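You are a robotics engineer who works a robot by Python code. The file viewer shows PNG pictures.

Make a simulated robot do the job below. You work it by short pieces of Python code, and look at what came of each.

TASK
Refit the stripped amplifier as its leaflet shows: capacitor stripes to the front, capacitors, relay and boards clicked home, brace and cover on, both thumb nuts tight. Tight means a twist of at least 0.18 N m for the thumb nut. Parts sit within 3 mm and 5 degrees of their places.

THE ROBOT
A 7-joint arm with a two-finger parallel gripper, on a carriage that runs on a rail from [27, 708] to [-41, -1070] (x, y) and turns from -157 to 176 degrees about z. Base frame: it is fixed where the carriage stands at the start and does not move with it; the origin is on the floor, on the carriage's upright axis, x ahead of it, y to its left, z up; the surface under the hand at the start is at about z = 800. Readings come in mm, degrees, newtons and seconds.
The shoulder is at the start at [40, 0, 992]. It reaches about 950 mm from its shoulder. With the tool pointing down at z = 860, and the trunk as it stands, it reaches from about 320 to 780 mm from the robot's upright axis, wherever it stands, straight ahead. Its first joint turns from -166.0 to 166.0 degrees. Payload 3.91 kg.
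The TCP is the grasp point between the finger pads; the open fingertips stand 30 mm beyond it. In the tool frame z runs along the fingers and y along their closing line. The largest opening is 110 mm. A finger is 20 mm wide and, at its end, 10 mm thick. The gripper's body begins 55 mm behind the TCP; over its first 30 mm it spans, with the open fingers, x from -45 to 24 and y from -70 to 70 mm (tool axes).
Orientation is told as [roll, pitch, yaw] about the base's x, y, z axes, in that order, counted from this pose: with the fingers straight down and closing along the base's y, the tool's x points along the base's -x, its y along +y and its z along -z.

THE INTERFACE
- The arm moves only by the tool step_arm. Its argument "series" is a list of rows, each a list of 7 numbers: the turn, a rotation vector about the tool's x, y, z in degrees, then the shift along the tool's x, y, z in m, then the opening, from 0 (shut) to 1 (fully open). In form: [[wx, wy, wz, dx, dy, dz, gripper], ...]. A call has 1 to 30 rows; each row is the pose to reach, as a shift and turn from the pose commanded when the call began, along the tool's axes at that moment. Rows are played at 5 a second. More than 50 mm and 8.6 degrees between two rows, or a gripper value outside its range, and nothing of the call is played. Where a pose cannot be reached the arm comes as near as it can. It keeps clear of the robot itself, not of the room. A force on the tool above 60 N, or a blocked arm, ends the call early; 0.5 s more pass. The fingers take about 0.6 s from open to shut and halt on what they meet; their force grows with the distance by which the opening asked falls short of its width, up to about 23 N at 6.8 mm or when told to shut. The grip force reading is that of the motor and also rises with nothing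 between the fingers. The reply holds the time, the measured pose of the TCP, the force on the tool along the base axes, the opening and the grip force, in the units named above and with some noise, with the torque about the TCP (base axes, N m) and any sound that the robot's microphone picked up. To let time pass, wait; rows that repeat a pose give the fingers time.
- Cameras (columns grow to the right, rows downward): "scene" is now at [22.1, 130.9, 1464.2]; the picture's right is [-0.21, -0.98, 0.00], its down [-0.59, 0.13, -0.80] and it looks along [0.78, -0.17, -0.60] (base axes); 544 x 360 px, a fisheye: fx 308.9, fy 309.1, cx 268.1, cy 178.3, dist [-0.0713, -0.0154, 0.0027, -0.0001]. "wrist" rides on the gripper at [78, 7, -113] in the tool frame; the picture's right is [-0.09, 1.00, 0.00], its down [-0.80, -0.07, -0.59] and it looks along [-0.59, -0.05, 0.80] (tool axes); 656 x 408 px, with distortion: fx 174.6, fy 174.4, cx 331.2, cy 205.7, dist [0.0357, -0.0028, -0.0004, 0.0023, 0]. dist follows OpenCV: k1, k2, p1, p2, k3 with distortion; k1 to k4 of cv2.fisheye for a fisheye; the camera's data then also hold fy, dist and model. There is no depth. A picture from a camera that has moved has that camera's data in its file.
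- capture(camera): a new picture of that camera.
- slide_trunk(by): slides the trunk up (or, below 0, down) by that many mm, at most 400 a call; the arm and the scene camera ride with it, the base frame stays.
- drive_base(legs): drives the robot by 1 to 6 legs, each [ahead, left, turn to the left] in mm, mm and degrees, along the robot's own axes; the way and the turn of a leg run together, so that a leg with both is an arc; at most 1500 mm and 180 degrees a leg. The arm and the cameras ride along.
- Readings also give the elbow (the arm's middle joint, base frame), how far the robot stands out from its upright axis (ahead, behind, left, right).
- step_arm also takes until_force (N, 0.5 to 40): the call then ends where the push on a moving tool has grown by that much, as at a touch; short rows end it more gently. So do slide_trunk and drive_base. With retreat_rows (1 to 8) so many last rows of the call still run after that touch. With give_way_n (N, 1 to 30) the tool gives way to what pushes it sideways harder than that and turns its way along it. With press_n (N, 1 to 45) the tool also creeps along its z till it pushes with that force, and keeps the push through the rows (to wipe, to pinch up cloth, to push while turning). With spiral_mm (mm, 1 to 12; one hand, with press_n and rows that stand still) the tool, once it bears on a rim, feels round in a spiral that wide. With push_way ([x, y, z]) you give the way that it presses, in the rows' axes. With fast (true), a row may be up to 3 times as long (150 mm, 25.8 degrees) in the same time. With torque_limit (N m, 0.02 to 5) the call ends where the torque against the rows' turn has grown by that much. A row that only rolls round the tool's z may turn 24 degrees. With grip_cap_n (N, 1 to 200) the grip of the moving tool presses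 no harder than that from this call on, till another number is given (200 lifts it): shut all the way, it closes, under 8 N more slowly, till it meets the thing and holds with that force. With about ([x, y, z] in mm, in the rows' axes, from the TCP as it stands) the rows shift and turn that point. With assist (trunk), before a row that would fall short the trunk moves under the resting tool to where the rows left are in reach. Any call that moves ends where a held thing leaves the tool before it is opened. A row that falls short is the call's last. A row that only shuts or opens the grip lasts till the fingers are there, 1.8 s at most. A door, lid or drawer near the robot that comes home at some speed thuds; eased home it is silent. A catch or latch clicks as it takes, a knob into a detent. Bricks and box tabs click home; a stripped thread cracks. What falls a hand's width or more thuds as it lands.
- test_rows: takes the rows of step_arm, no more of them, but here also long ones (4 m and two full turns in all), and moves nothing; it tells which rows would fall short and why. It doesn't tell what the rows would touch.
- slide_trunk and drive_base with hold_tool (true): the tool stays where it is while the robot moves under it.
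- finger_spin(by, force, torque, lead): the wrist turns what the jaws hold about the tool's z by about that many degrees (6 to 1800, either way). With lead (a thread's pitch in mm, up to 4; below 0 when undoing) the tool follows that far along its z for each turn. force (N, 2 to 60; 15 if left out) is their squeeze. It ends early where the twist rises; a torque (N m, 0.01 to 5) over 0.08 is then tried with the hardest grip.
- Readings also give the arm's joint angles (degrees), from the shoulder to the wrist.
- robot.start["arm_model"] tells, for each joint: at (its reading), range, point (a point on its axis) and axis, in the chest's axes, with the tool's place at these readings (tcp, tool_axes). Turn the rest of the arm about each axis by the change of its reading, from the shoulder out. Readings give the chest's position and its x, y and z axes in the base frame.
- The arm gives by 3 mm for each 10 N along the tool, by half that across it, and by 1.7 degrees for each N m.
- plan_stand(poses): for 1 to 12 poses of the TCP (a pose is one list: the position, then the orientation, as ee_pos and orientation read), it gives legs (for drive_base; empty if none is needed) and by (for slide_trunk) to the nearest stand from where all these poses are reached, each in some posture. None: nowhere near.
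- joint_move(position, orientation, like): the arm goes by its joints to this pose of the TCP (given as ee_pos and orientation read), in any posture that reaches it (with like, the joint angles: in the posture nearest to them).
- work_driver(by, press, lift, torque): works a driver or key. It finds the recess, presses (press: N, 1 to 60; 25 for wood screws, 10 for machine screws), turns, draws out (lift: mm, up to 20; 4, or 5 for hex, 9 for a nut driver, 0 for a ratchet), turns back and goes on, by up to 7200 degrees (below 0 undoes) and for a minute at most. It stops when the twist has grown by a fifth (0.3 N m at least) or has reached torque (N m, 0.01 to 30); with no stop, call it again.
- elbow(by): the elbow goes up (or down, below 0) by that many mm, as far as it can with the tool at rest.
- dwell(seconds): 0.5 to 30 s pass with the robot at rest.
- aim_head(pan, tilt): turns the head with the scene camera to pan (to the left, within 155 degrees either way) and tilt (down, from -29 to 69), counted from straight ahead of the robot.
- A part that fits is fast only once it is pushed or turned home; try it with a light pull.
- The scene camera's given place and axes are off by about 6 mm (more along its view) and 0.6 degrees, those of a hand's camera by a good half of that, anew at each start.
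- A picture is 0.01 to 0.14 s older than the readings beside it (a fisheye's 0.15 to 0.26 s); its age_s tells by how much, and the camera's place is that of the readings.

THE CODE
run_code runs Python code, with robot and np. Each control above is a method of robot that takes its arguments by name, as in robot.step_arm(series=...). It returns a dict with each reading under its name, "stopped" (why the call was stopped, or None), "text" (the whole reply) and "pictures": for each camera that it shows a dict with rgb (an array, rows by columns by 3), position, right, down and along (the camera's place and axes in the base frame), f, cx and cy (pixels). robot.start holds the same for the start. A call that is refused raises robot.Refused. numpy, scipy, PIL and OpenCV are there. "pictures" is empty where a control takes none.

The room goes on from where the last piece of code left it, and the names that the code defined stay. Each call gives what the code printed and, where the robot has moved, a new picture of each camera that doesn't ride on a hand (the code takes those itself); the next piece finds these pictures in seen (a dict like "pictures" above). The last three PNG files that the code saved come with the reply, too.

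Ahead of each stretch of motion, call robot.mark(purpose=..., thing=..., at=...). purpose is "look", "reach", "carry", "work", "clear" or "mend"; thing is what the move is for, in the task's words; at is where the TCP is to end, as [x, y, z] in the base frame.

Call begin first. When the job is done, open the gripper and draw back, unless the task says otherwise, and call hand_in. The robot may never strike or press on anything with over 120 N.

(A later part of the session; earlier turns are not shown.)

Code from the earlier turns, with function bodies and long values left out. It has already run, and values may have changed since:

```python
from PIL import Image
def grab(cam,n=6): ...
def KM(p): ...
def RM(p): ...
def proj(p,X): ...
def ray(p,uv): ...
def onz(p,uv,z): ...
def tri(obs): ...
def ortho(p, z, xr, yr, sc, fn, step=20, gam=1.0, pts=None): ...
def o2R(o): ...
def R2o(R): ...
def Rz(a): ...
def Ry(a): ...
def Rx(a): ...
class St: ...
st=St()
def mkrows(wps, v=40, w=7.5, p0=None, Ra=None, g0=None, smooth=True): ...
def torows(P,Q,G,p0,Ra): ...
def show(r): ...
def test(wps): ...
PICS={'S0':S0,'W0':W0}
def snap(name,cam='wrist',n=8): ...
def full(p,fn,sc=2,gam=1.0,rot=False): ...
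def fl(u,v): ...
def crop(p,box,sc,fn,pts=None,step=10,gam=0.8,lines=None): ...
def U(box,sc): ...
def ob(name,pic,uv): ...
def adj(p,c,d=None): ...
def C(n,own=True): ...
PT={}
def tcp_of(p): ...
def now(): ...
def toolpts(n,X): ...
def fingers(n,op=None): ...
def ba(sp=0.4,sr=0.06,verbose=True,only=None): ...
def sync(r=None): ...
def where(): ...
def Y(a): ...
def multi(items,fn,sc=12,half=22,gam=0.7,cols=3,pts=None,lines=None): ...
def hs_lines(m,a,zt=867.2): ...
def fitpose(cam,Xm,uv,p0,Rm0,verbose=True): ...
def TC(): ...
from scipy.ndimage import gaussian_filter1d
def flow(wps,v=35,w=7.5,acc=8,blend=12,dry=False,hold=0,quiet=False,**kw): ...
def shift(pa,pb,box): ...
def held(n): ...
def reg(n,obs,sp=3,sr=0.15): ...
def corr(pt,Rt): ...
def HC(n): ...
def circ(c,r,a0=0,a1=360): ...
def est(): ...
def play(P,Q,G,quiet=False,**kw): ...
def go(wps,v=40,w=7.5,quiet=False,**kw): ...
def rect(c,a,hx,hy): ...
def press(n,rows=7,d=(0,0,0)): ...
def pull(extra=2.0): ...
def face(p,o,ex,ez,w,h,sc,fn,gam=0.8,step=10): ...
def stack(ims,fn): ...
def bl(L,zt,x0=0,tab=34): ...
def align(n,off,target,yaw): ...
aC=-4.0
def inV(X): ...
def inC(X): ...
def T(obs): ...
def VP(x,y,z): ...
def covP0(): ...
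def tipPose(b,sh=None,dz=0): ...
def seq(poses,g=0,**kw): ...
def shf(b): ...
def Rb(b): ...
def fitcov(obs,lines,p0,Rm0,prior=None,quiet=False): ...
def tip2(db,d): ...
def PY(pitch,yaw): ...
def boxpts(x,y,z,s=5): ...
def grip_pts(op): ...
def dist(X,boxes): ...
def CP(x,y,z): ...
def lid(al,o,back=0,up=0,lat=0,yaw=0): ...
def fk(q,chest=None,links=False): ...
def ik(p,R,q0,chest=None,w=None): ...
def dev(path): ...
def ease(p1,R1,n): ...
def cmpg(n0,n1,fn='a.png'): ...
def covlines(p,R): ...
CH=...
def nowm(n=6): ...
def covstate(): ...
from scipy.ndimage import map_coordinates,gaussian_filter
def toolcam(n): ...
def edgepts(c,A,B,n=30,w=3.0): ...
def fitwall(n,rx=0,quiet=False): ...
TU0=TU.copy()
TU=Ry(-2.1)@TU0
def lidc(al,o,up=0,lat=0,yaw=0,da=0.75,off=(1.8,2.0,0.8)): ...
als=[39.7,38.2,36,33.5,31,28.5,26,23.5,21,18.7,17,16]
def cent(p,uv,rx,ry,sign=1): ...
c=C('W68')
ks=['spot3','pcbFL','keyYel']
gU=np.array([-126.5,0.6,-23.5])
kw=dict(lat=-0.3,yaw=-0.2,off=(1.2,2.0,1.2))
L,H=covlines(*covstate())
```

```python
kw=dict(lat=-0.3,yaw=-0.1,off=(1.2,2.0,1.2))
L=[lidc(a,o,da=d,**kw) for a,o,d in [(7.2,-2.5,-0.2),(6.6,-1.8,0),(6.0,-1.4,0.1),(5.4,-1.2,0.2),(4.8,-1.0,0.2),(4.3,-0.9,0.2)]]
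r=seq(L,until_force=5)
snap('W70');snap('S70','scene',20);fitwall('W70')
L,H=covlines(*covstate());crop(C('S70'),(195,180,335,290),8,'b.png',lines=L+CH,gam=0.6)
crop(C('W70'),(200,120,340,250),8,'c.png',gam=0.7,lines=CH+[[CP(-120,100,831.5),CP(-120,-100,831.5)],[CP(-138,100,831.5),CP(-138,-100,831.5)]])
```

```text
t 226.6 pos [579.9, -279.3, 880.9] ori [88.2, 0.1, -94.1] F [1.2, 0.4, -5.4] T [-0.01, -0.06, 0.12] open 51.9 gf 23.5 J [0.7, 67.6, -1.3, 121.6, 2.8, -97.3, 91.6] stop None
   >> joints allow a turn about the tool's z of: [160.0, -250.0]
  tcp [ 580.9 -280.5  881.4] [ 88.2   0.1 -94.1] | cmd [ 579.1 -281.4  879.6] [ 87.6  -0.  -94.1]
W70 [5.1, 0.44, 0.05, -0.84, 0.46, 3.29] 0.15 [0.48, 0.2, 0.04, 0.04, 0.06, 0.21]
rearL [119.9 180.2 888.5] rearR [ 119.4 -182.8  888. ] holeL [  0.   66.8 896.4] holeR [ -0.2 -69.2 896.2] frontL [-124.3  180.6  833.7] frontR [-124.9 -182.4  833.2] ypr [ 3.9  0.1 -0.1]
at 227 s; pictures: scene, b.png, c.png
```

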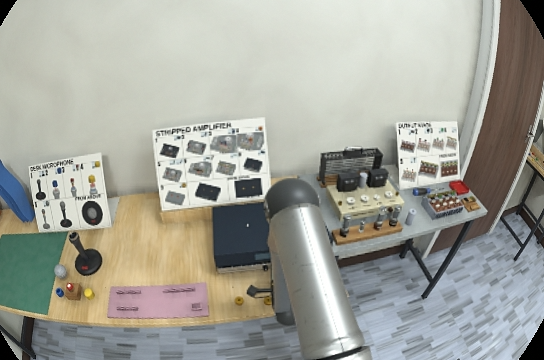

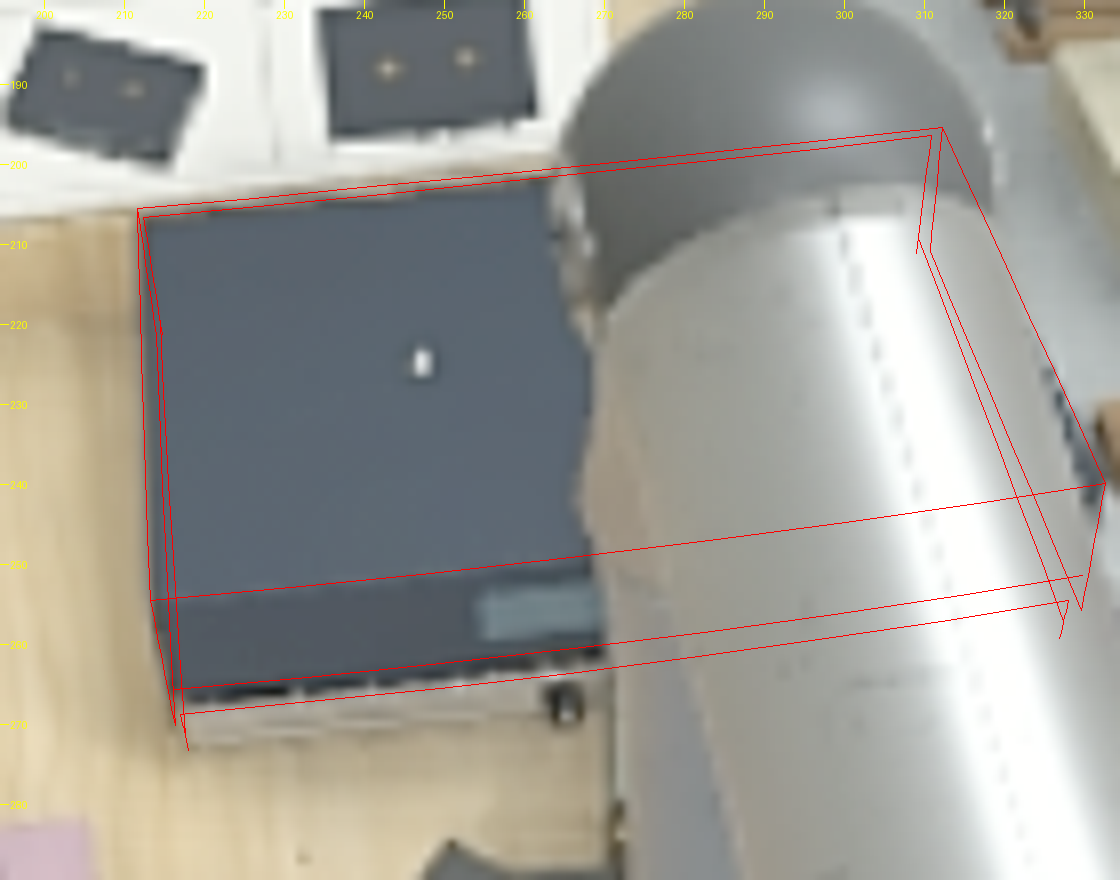

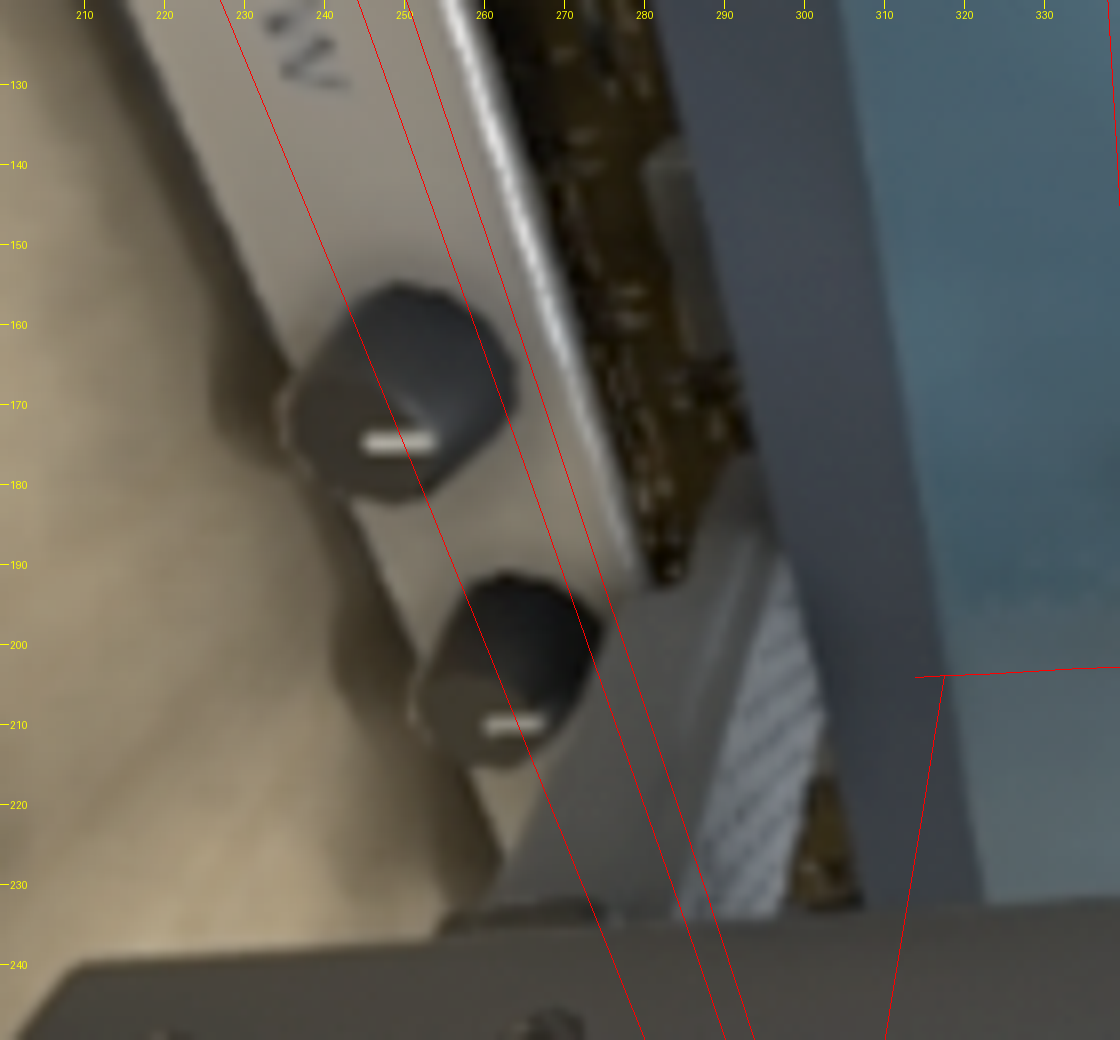

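```python
ex=Rz(aC)@[1,0,0];p=st.p.copy()
robot.mark(purpose='clear',thing='cover',at=[float(v) for v in p-48*ex+[0,0,4]])
r=go([(p+[0,0,0.3],None,57.5)])
if not r['stopped'] and r['ft_force'][2]<-1:
    r=seq([(p-d*ex+[0,0,z],st.R) for d,z in [(3,0.3),(8,0.2),(14,-0.5),(19,-2),(23,-2.5),(27,-2.5),(33,-1.5),(41,1),(48,4)]],g=57.5)
snap('W71');snap('S71','scene',20)
crop(C('S71'),(195,180,335,290),8,'b.png',gam=0.6);full(PICS['W71'],'c.png',2,gam=0.7)
```

```text
t 227.2 pos [580.5, -280.1, 879.9] ori [87.5, 0.1, -94.1] F [1.5, 0.5, -5.4] T [0.02, -0.02, 0.02] open 59.0 gf 2.5 J [0.8, 67.4, -1.3, 121.8, 2.8, -96.8, 91.6] stop None
   >> joints allow a turn about the tool's z of: [160.0, -250.0]
  tcp [ 580.7 -279.4  880.1] [ 87.6  -0.  -94. ] | cmd [ 579.1 -281.4  879.9] [ 87.6  -0.  -94.1]
t 230.0 pos [531.8, -275.9, 883.4] ori [87.5, 0.2, -94.1] F [-0.4, 0.2, -0.3] T [-0.01, 0.02, 0.03] open 57.8 gf 0.1 J [1.0, 67.8, -0.6, 129.1, 2.9, -104.5, 91.5] stop None
   >> joints allow a turn about the tool's z of: [160.0, -250.0]
  tcp [ 532.8 -275.3  883.4] [ 87.6   0.1 -94.1] | cmd [ 531.3 -278.   883.6] [ 87.6  -0.  -94.1]
at 230 s; pictures: scene, b.png, c.png
```

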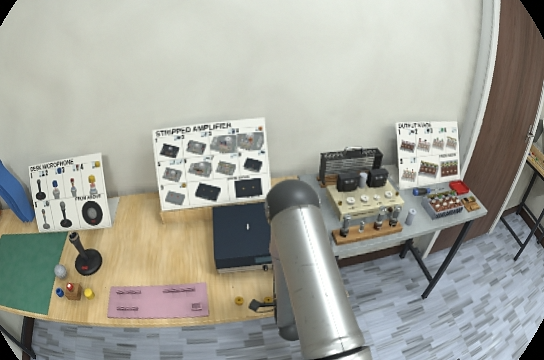

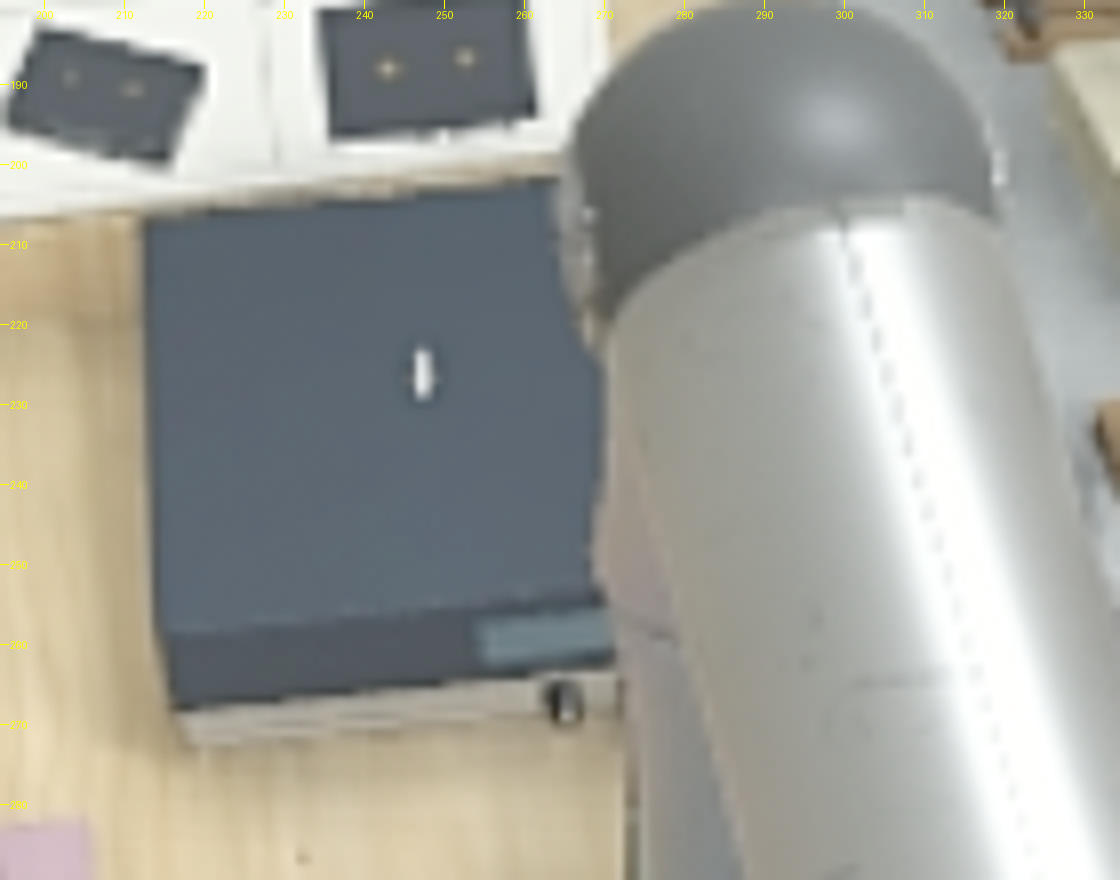

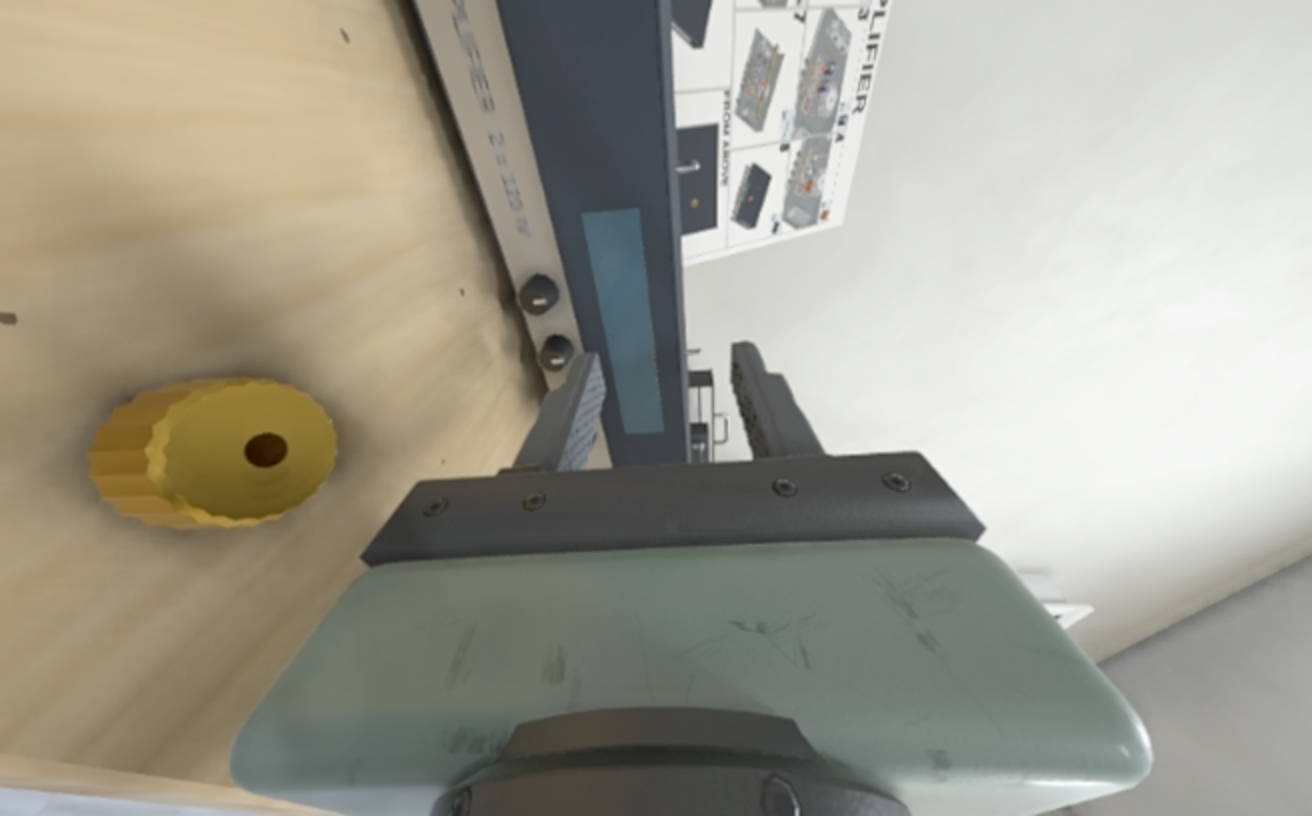

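```python
c=C('W71')
crop(c,(230,0,380,240),5,'a.png',gam=0.7,lines=[[CP(-120,180,888.3),CP(-120,0,888.3),CP(-120,-180,888.3)],[CP(-120,180,836.3),CP(-120,0,836.3),CP(-120,-180,836.3)]],pts=np.array([PT['postL'],PT['postR']]))
def ring(cx,r,z): t=np.linspace(0,2*np.pi,25);return np.c_[cx[0]+r*np.cos(t),cx[1]+r*np.sin(t),np.full(25,z)]
crop(c,(30,175,185,280),8,'b.png',lines=[ring(PT['nutR'],14,814.9),ring(PT['nutR'],14,798.7),ring(PT['nutR'],3,814.9)])
crop(c,(325,70,365,190),9,'c.png',gam=0.7,pts=np.array([PT['postL'],PT['postR']]))
```

```text
at 230 s; pictures: a.png, b.png, c.png
```

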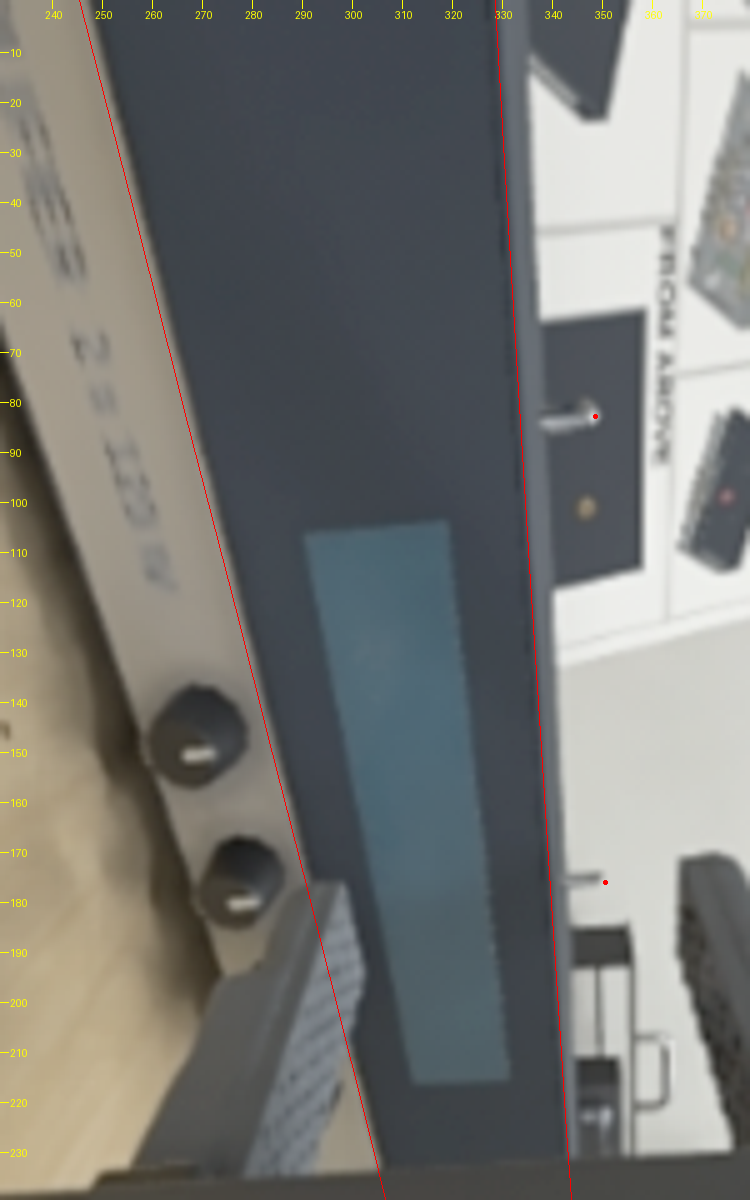

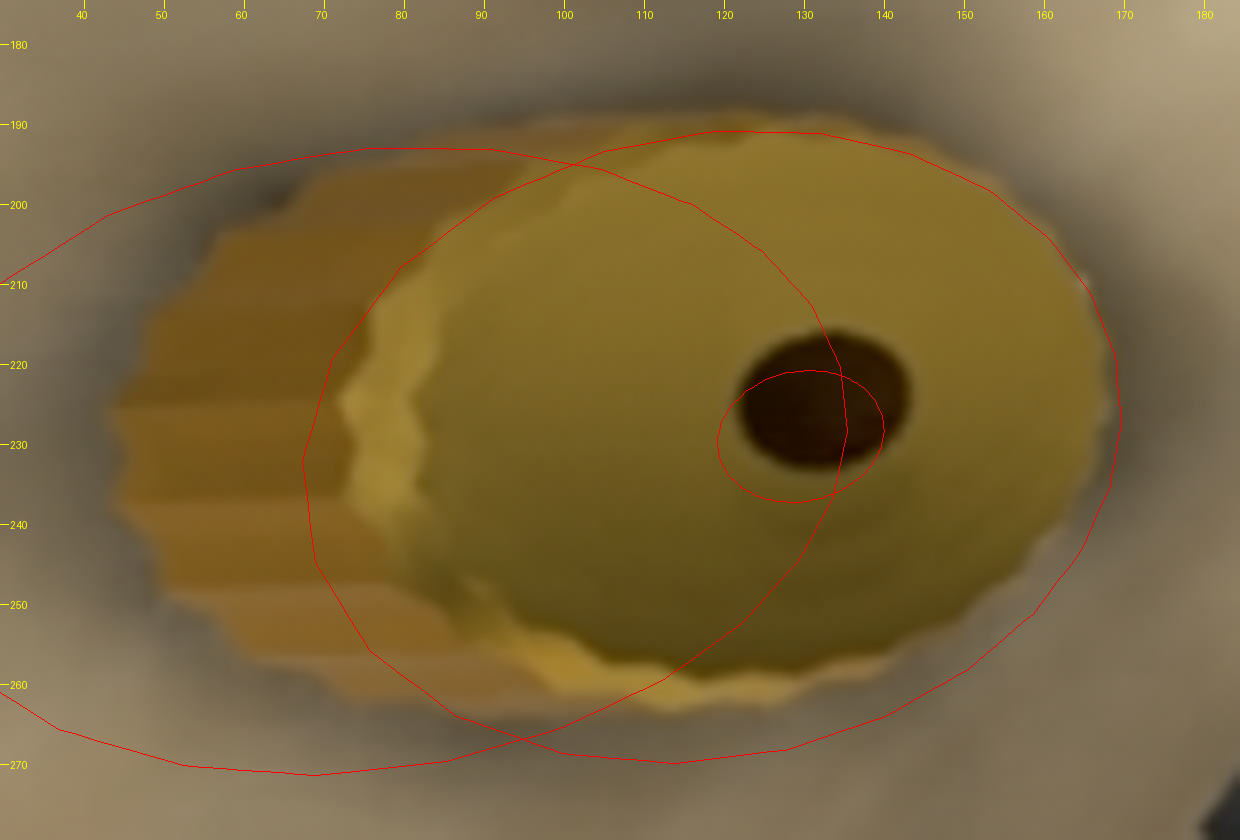

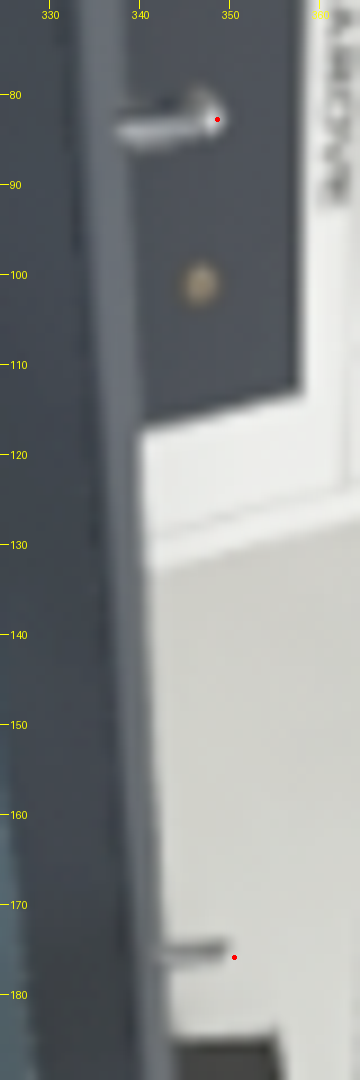

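```python
nL=PT['nutL'].copy()
Pp,Qq,Gg=flow([(st.p+[-8,3,45],Rz(aC)@Ry(14)@Rz(-aC)@st.R,55),(np.r_[nL[:2],925],Y(0),46),(np.r_[nL[:2],872],Y(0),46,22)],v=40,w=8,blend=14,dry=True)
r=test(list(zip(Pp,Qq)))
HP=np.vstack([grip_pts(55),boxpts((60,100),(-15,30),(-135,-95))]);AMP=[((-140,120),(-184,184),(790,889))]
zs=[round((p+HP@R.T)[:,2].min()) for p,R in zip(Pp,Qq)];ds=[round(dist(np.array([inC(x) for x in p+HP@R.T]),AMP)) for p,R in zip(Pp,Qq)];print(zs,ds)
if 'every row' in r['text'] and min(ds[2:])>8:
    robot.mark(purpose='reach',thing='thumb nut',at=[float(nL[0]),float(nL[1]),832.5])
    r=play(Pp,Qq,Gg);snap('W72');snap('S72','scene')
    c=C('W72');full(c,'a.png',2);bk=multi([(c,nL),(c,PT['nutR'])],'b.png',sc=14,half=24,lines=[circ(nL,13),circ(nL,3),circ(PT['nutR'],13),circ(PT['nutR'],3)])
```

```text
every row is in reach
[838, 851, 866, 877, 877, 876, 875, 875, 875, 875, 877, 878, 880, 882, 885, 888, 891, 893, 885, 866, 850, 842] [10, 14, 19, 26, 30, 34, 39, 43, 47, 46, 46, 47, 50, 53, 58, 65, 72, 76, 76, 74, 61, 56]
t 234.9 pos [487.6, -146.6, 869.9] ori [0.1, -0.1, -0.1] F [0.2, 0.1, 0.8] T [-0.02, -0.01, 0.01] open 45.4 gf 0.0 J [22.0, 54.7, 44.3, 112.6, -61.7, 40.4, 62.1] stop None
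   >> joints allow a turn about the tool's z of: [210.0, -240.0]
  tcp [ 488.2 -147.7  869.4] [-0.  -0.  -0.1] | cmd [ 488.1 -149.4  872. ] [0. 0. 0.]
at 235 s; pictures: scene, a.png, b.png
```

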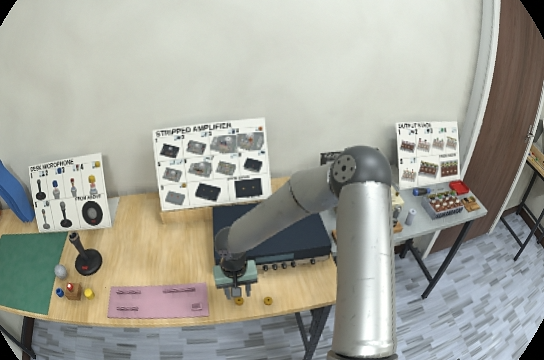

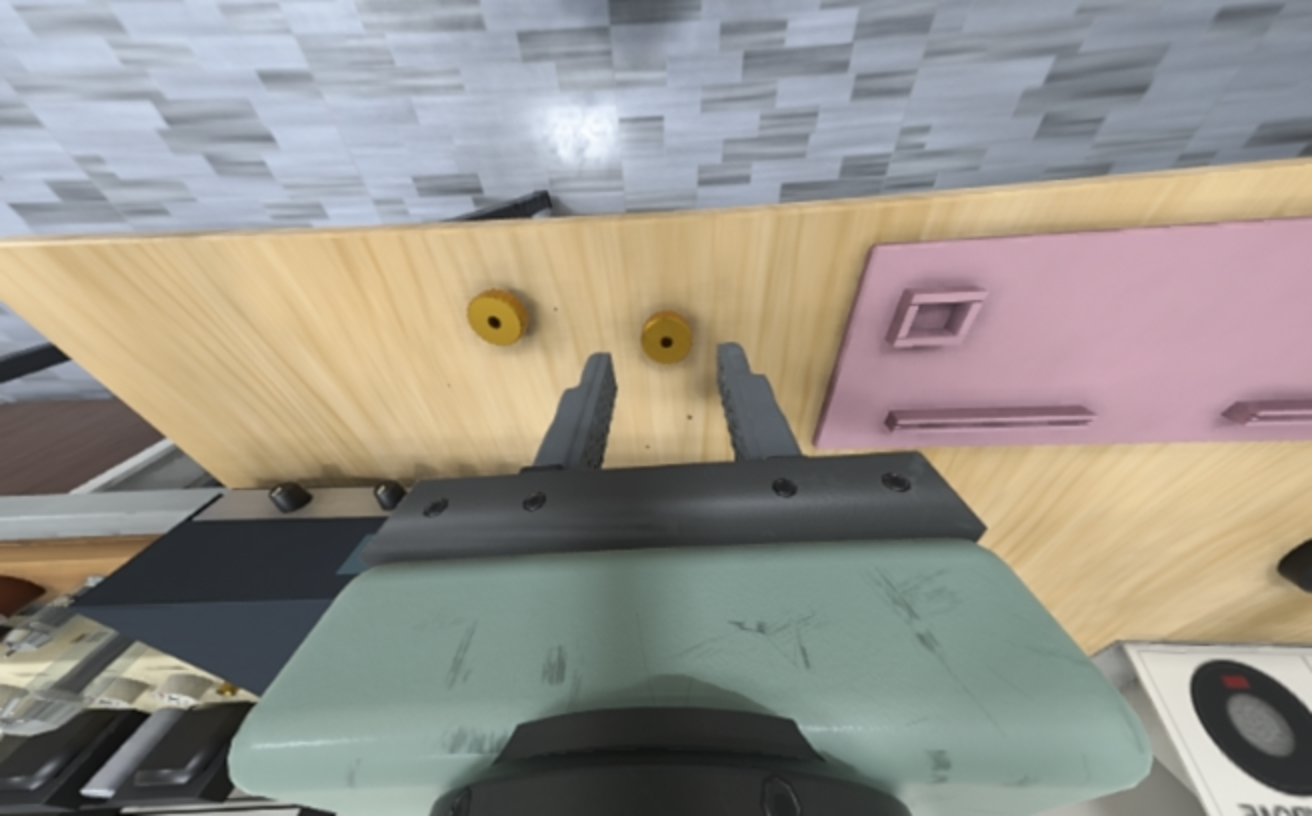

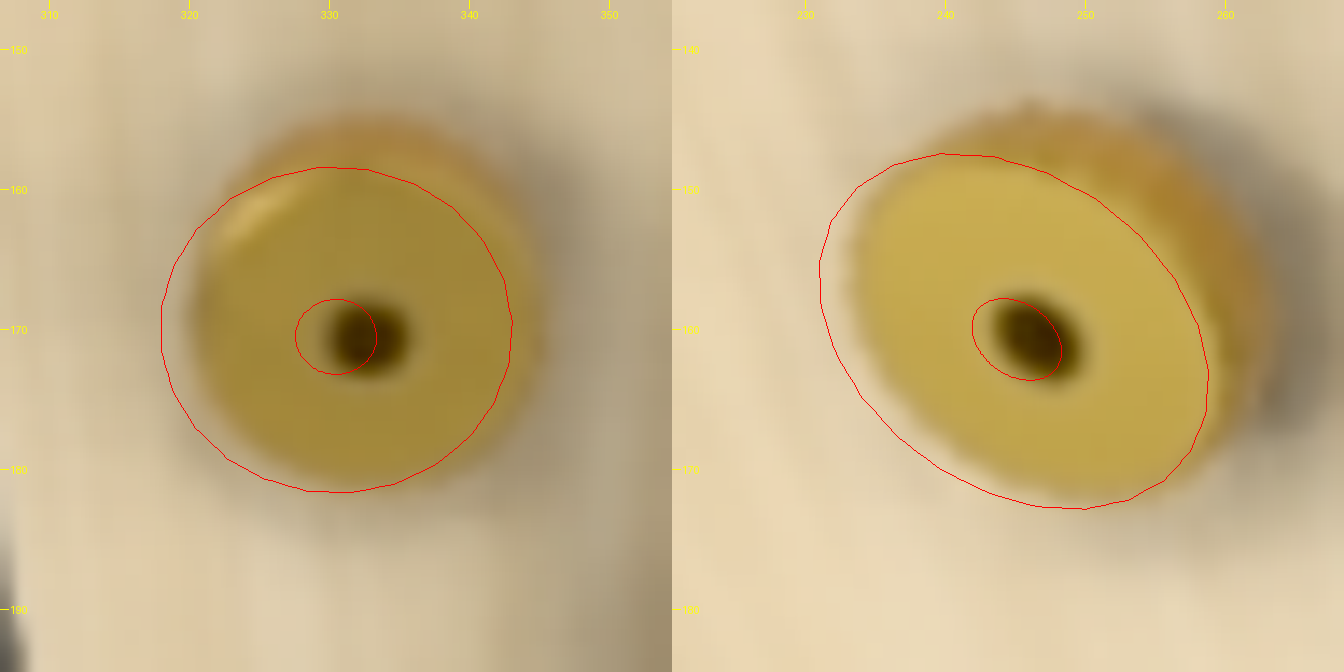

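```python
c=C('W72');uvL=cent(c,(332.9,170.7),5,5,-1);uvR=cent(c,(246.6,160.6),5,5,-1)
print(tri([(c,uvR),(C('W71'),(132.3,224.5))]),onz(c,uvL,814.7),onz(c,uvR,814.7))
p,R=held('W72');tg=np.r_[onz(c,uvL,814.7)[:2],832.9];print(p,R2o(R),tg)
r=flow([(st.p+(tg-p),None,40)],v=16,blend=0)
snap('W73');c=HC('W73');uv=cent(c,proj(c,[0,0,-18.2])[0],7,7,-1);print('nut in hand',onz(c,uv,-18.2))
if abs(r['ft_force'][2])<3 and np.abs(onz(c,uv,-18.2)[:2]).max()<1.2:
    r=go([(st.p,None,0)]);snap('W73');c=HC('W73');uv=cent(c,proj(c,[0,0,-18.2])[0],7,7,-1);print('nut in hand',uv,onz(c,uv,-18.2))
crop(c,(295,155,375,225),12,'a.png',lines=[circ([0,0,-18.2],13),circ([0,0,-18.2],3)])
```

```text
(array([ 467.6, -227.4,  821.7]), [[-0.5, 0.2], [-1.7, -0.7]]) [ 487.9 -147.   814.7] [ 470.1 -230.7  814.7]
[ 488.2 -147.7  869.4] [-0.  -0.  -0.1] [ 487.9 -147.   832.9]
t 236.2 pos [488.1, -147.3, 835.0] ori [0.1, -0.1, -0.1] F [-0.6, -0.2, 0.3] T [-0.03, 0.0, 0.02] open 39.9 gf 0.1 J [19.2, 58.0, 40.2, 111.4, -65.0, 37.2, 64.5] stop None
   >> joints allow a turn about the tool's z of: [210.0, -240.0]
  tcp [ 487.4 -146.4  833.1] [-0.1 -0.  -0.1] | cmd [ 487.8 -148.7  835.5] [0. 0. 0.]
nut in hand [ -0.5  -0.3 -18.2]
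t 236.7 pos [488.1, -147.3, 834.8] ori [0.1, -0.1, -0.1] F [0.4, -0.8, 0.5] T [-0.01, 0.0, -0.01] open 25.8 gf 22.6 J [19.2, 58.0, 40.2, 111.4, -65.0, 37.2, 64.5] stop None
   >> mean force: [0.29, -0.08, 0.18] | joints allow a turn about the tool's z of: [210.0, -240.0]
  tcp [ 487.4 -146.4  832.9] [-0.1 -0.  -0.1] | cmd [ 487.8 -148.7  835.5] [0. 0. 0.]
nut in hand [332.2 189.1] [ -0.5   0.1 -18.2]
at 237 s; pictures: scene, a.png
```

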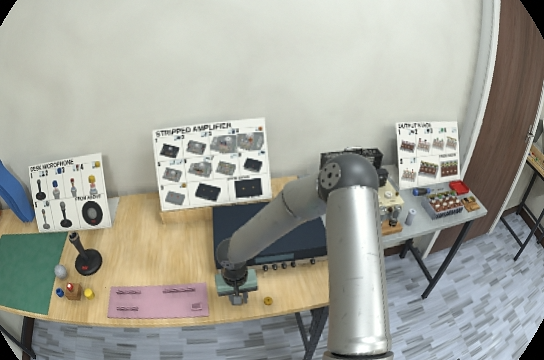

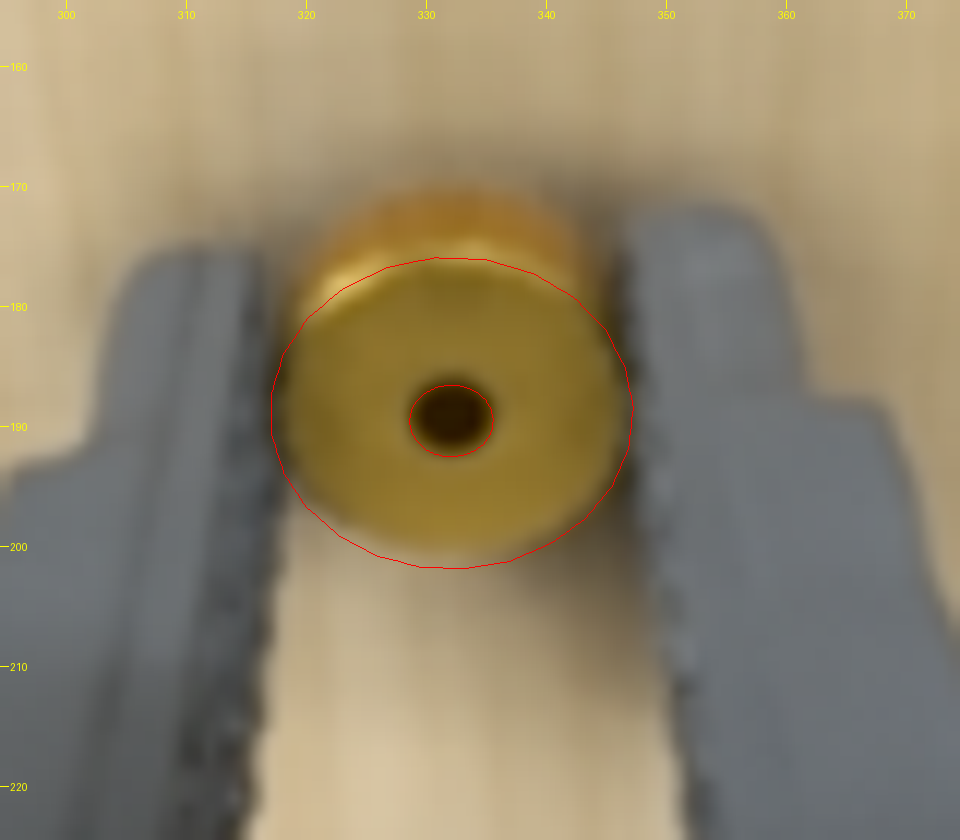

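```python
sL=PT['postL'].copy();offc=st.p-now()[0]
Pp,Qq,Gg=flow([(st.p+[0,0,40],None,0),(st.p+[25,-8,135],Y(28),0),(np.r_[sL[:2],970]+offc*[1,1,0.3],Y(100),0)],v=42,w=8,blend=16,dry=True)
r=test(list(zip(Pp,Qq)))
if 'every row' in r['text']:
    robot.mark(purpose='carry',thing='thumb nut',at=[float(sL[0]),float(sL[1]),936.0])
    r=play(Pp,Qq,Gg);snap('W74');snap('S74','scene',20)
    c=C('W74');crop(c,(295,135,375,215),12,'a.png',lines=[circ(sL,3),circ(sL-[0,0,15.4],3.75)],gam=0.7)
    s=C('S74');p,R=held('W74');bk=multi([(s,sL+[0,0,20])],'b.png',sc=16,half=24,pts=np.array([sL,p+R@[0,0,34.2]]))
```

```text
every row is in reach
t 240.7 pos [714.5, -221.0, 970.2] ori [0.0, 0.1, 100.3] F [0.4, 1.0, -0.7] T [-0.01, 0.02, 0.03] open 25.8 gf 22.9 J [22.5, 74.0, 64.8, 57.7, -62.7, 78.6, -71.3] stop None
   >> joints allow a turn about the tool's z of: [280.0, -100.0]
  tcp [ 713.7 -220.9  969.5] [  0.    0.1 100.1] | cmd [ 713.6 -223.4  970.8] [  0.   0. 100.]
at 241 s; pictures: scene, a.png, b.png
```

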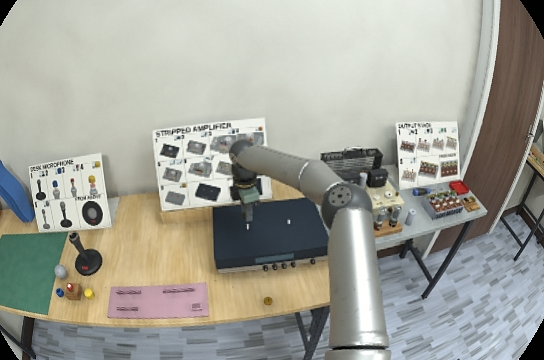

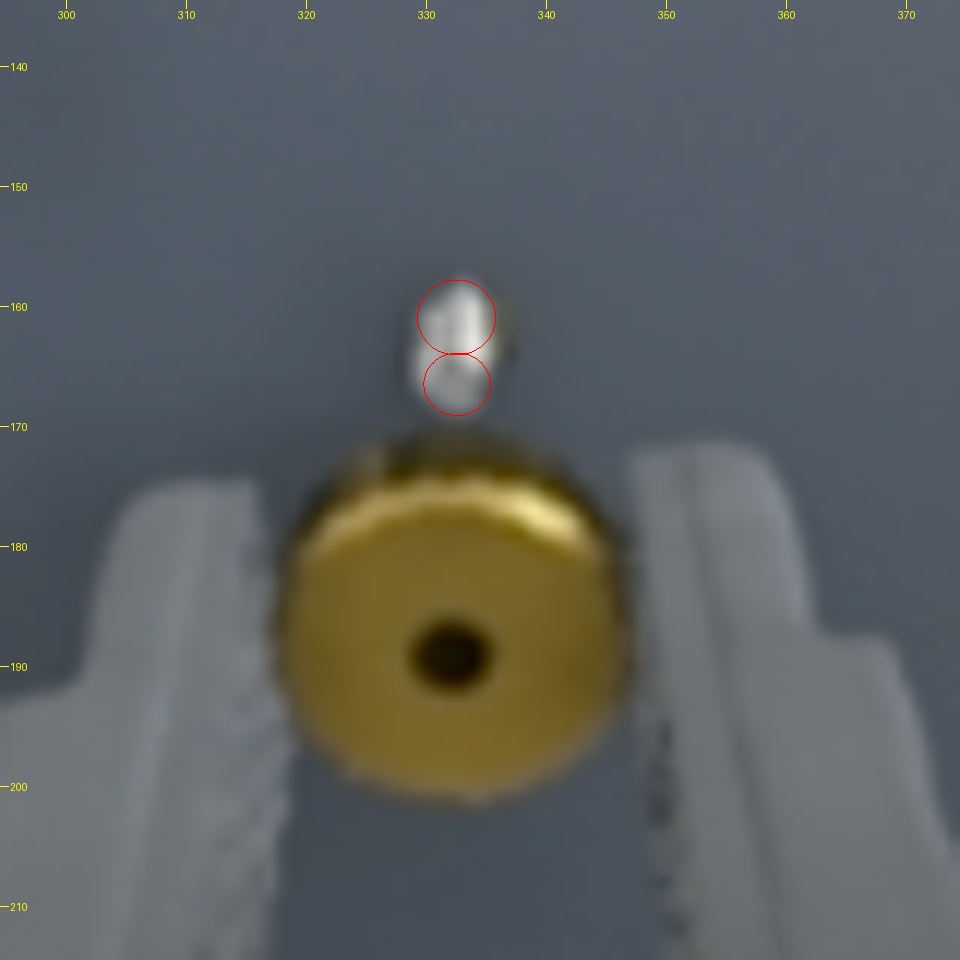

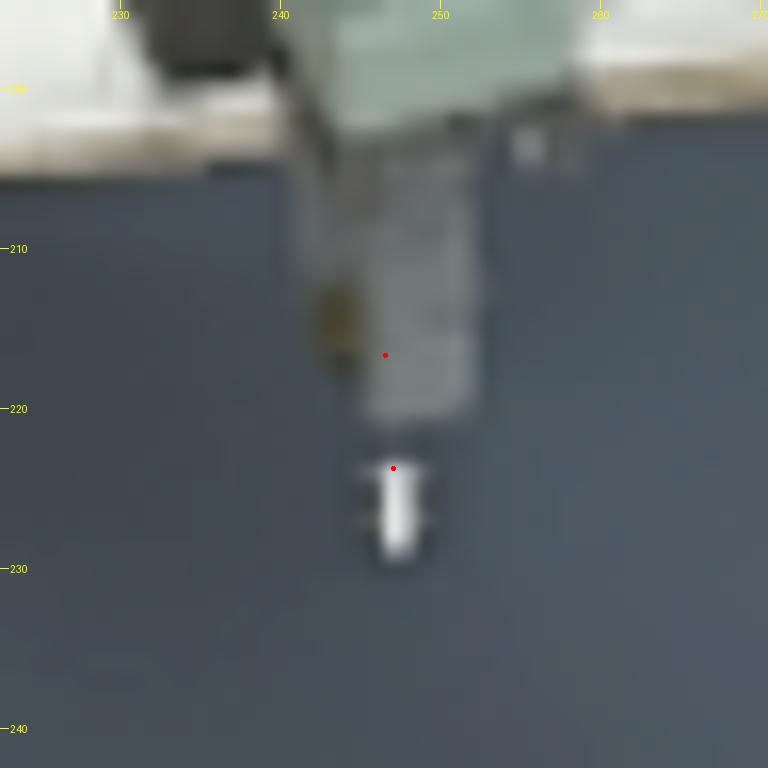

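```python
c=C('W74');sT=onz(c,(331.9,166.2),903.7);print(sT)
pa,Ra=align('W74',[-0.5,0.1,-34.2],sT,100)
r=go([(pa+[0,0,22],Ra,0,14),(pa+[0,0,4],Ra,0,10)],quiet=True)
r=go([(pa+[0,0,-9],Ra,0,2.2)],until_force=4)
snap('W75');snap('S75','scene',20);print('nut bottom z',nowm()[0][2]-34.2)
c=HC('W75');crop(c,(295,145,375,225),10,'a.png',lines=[circ([-0.5,0.1,-18.2],13),circ([-0.5,0.1,-18.2],3)],gam=0.7)
```

```text
[ 713.9 -221.5  903.7]
tip [ 713.7 -221.5  935.3] err [-0.3 -0.  31.6] ori [  0.    0.1 100.1]
  tcp [ 715.1 -222.5  942.7] [ -0.    0.2 100.1] | cmd [ 713.9 -223.5  943.2] [-0.  -0.1 99.9]
t 243.1 pos [714.7, -222.8, 939.4] ori [0.0, 0.0, 100.1] F [-0.6, -1.6, 0.9] T [0.0, 0.03, 0.01] open 25.8 gf 22.7 J [22.2, 76.0, 63.0, 57.6, -63.2, 76.0, -71.5] stop stopped in row 4: the force on the tool changed by as much as was asked; the commanded pose now lies on the row's line, as far along as the tool got
   >> joints allow a turn about the tool's z of: [280.0, -100.0] | stopped in row 4: the force on the tool changed by as much as was asked; the commanded pose now lies on the row's line, as far along as the tool got
  tcp [ 714.6 -223.7  938.4] [  0.    0.1 100.1] | cmd [ 713.9 -223.5  938.4] [-0.  -0.1 99.9]
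nut bottom z 904.2157050925317
at 243 s; pictures: scene, a.png
```

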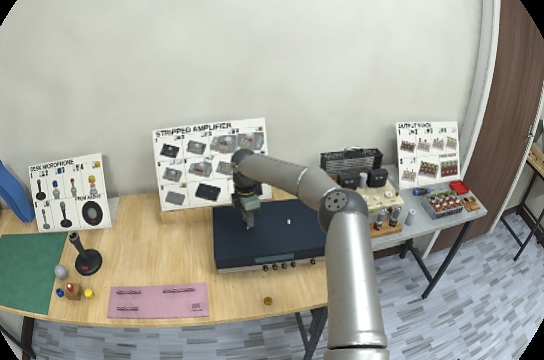

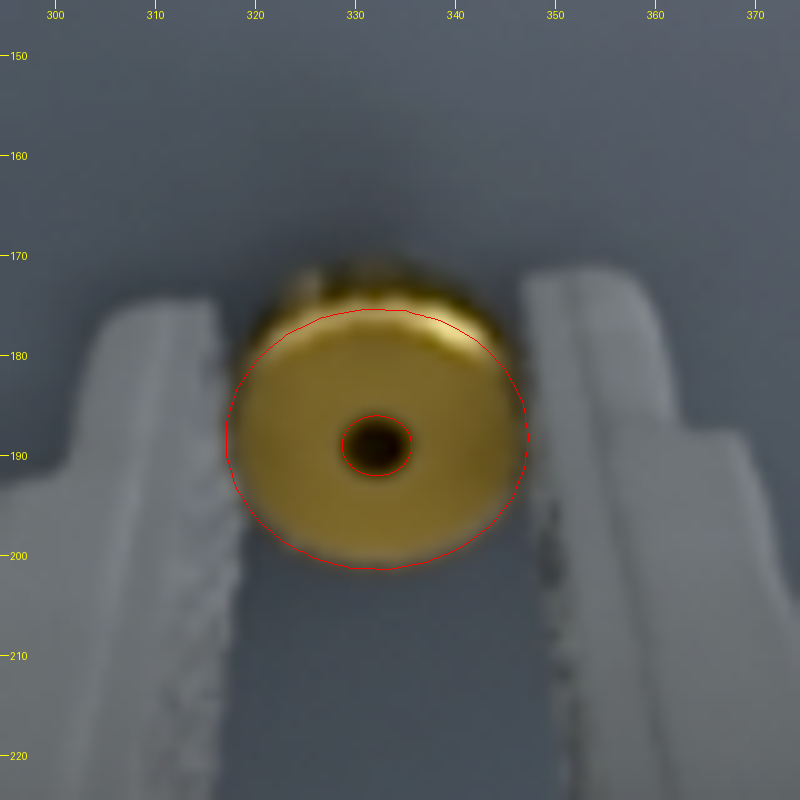

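```python
def fing(p,R,op): return [np.array([[x,s*(op/2+10),z] for x,z in [(-10,0),(-10,30),(10,30),(10,0)]])@R.T+p for s in(1,-1)]
ims=[]
for n in ('74','75'):
    s=C('S'+n);p,R=held('W'+n);print(p)
    crop(s,(232,203,262,235),20,'/tmp/x.bmp',lines=fing(p,R,25.8),pts=np.array([sL]),gam=0.7);ims.append(np.array(Image.open('/tmp/x.bmp')))
Image.fromarray(np.hstack(ims)).save('b.png')
CT=[[CP(-120,183.7,888.3),CP(-120,0,888.3),CP(-120,-183.7,888.3),CP(120,-183.7,888.3),CP(120,0,888.3),CP(120,183.7,888.3),CP(-120,183.7,888.3)]]
crop(C('W74'),(0,0,656,300),2,'a.png',lines=CT,step=50);crop(C('W75'),(0,0,656,300),2,'c.png',lines=CT,step=50)
```

```text
[ 713.7 -220.9  969.5]
[ 714.6 -223.7  938.4]
at 243 s; pictures: b.png, a.png, c.png
```

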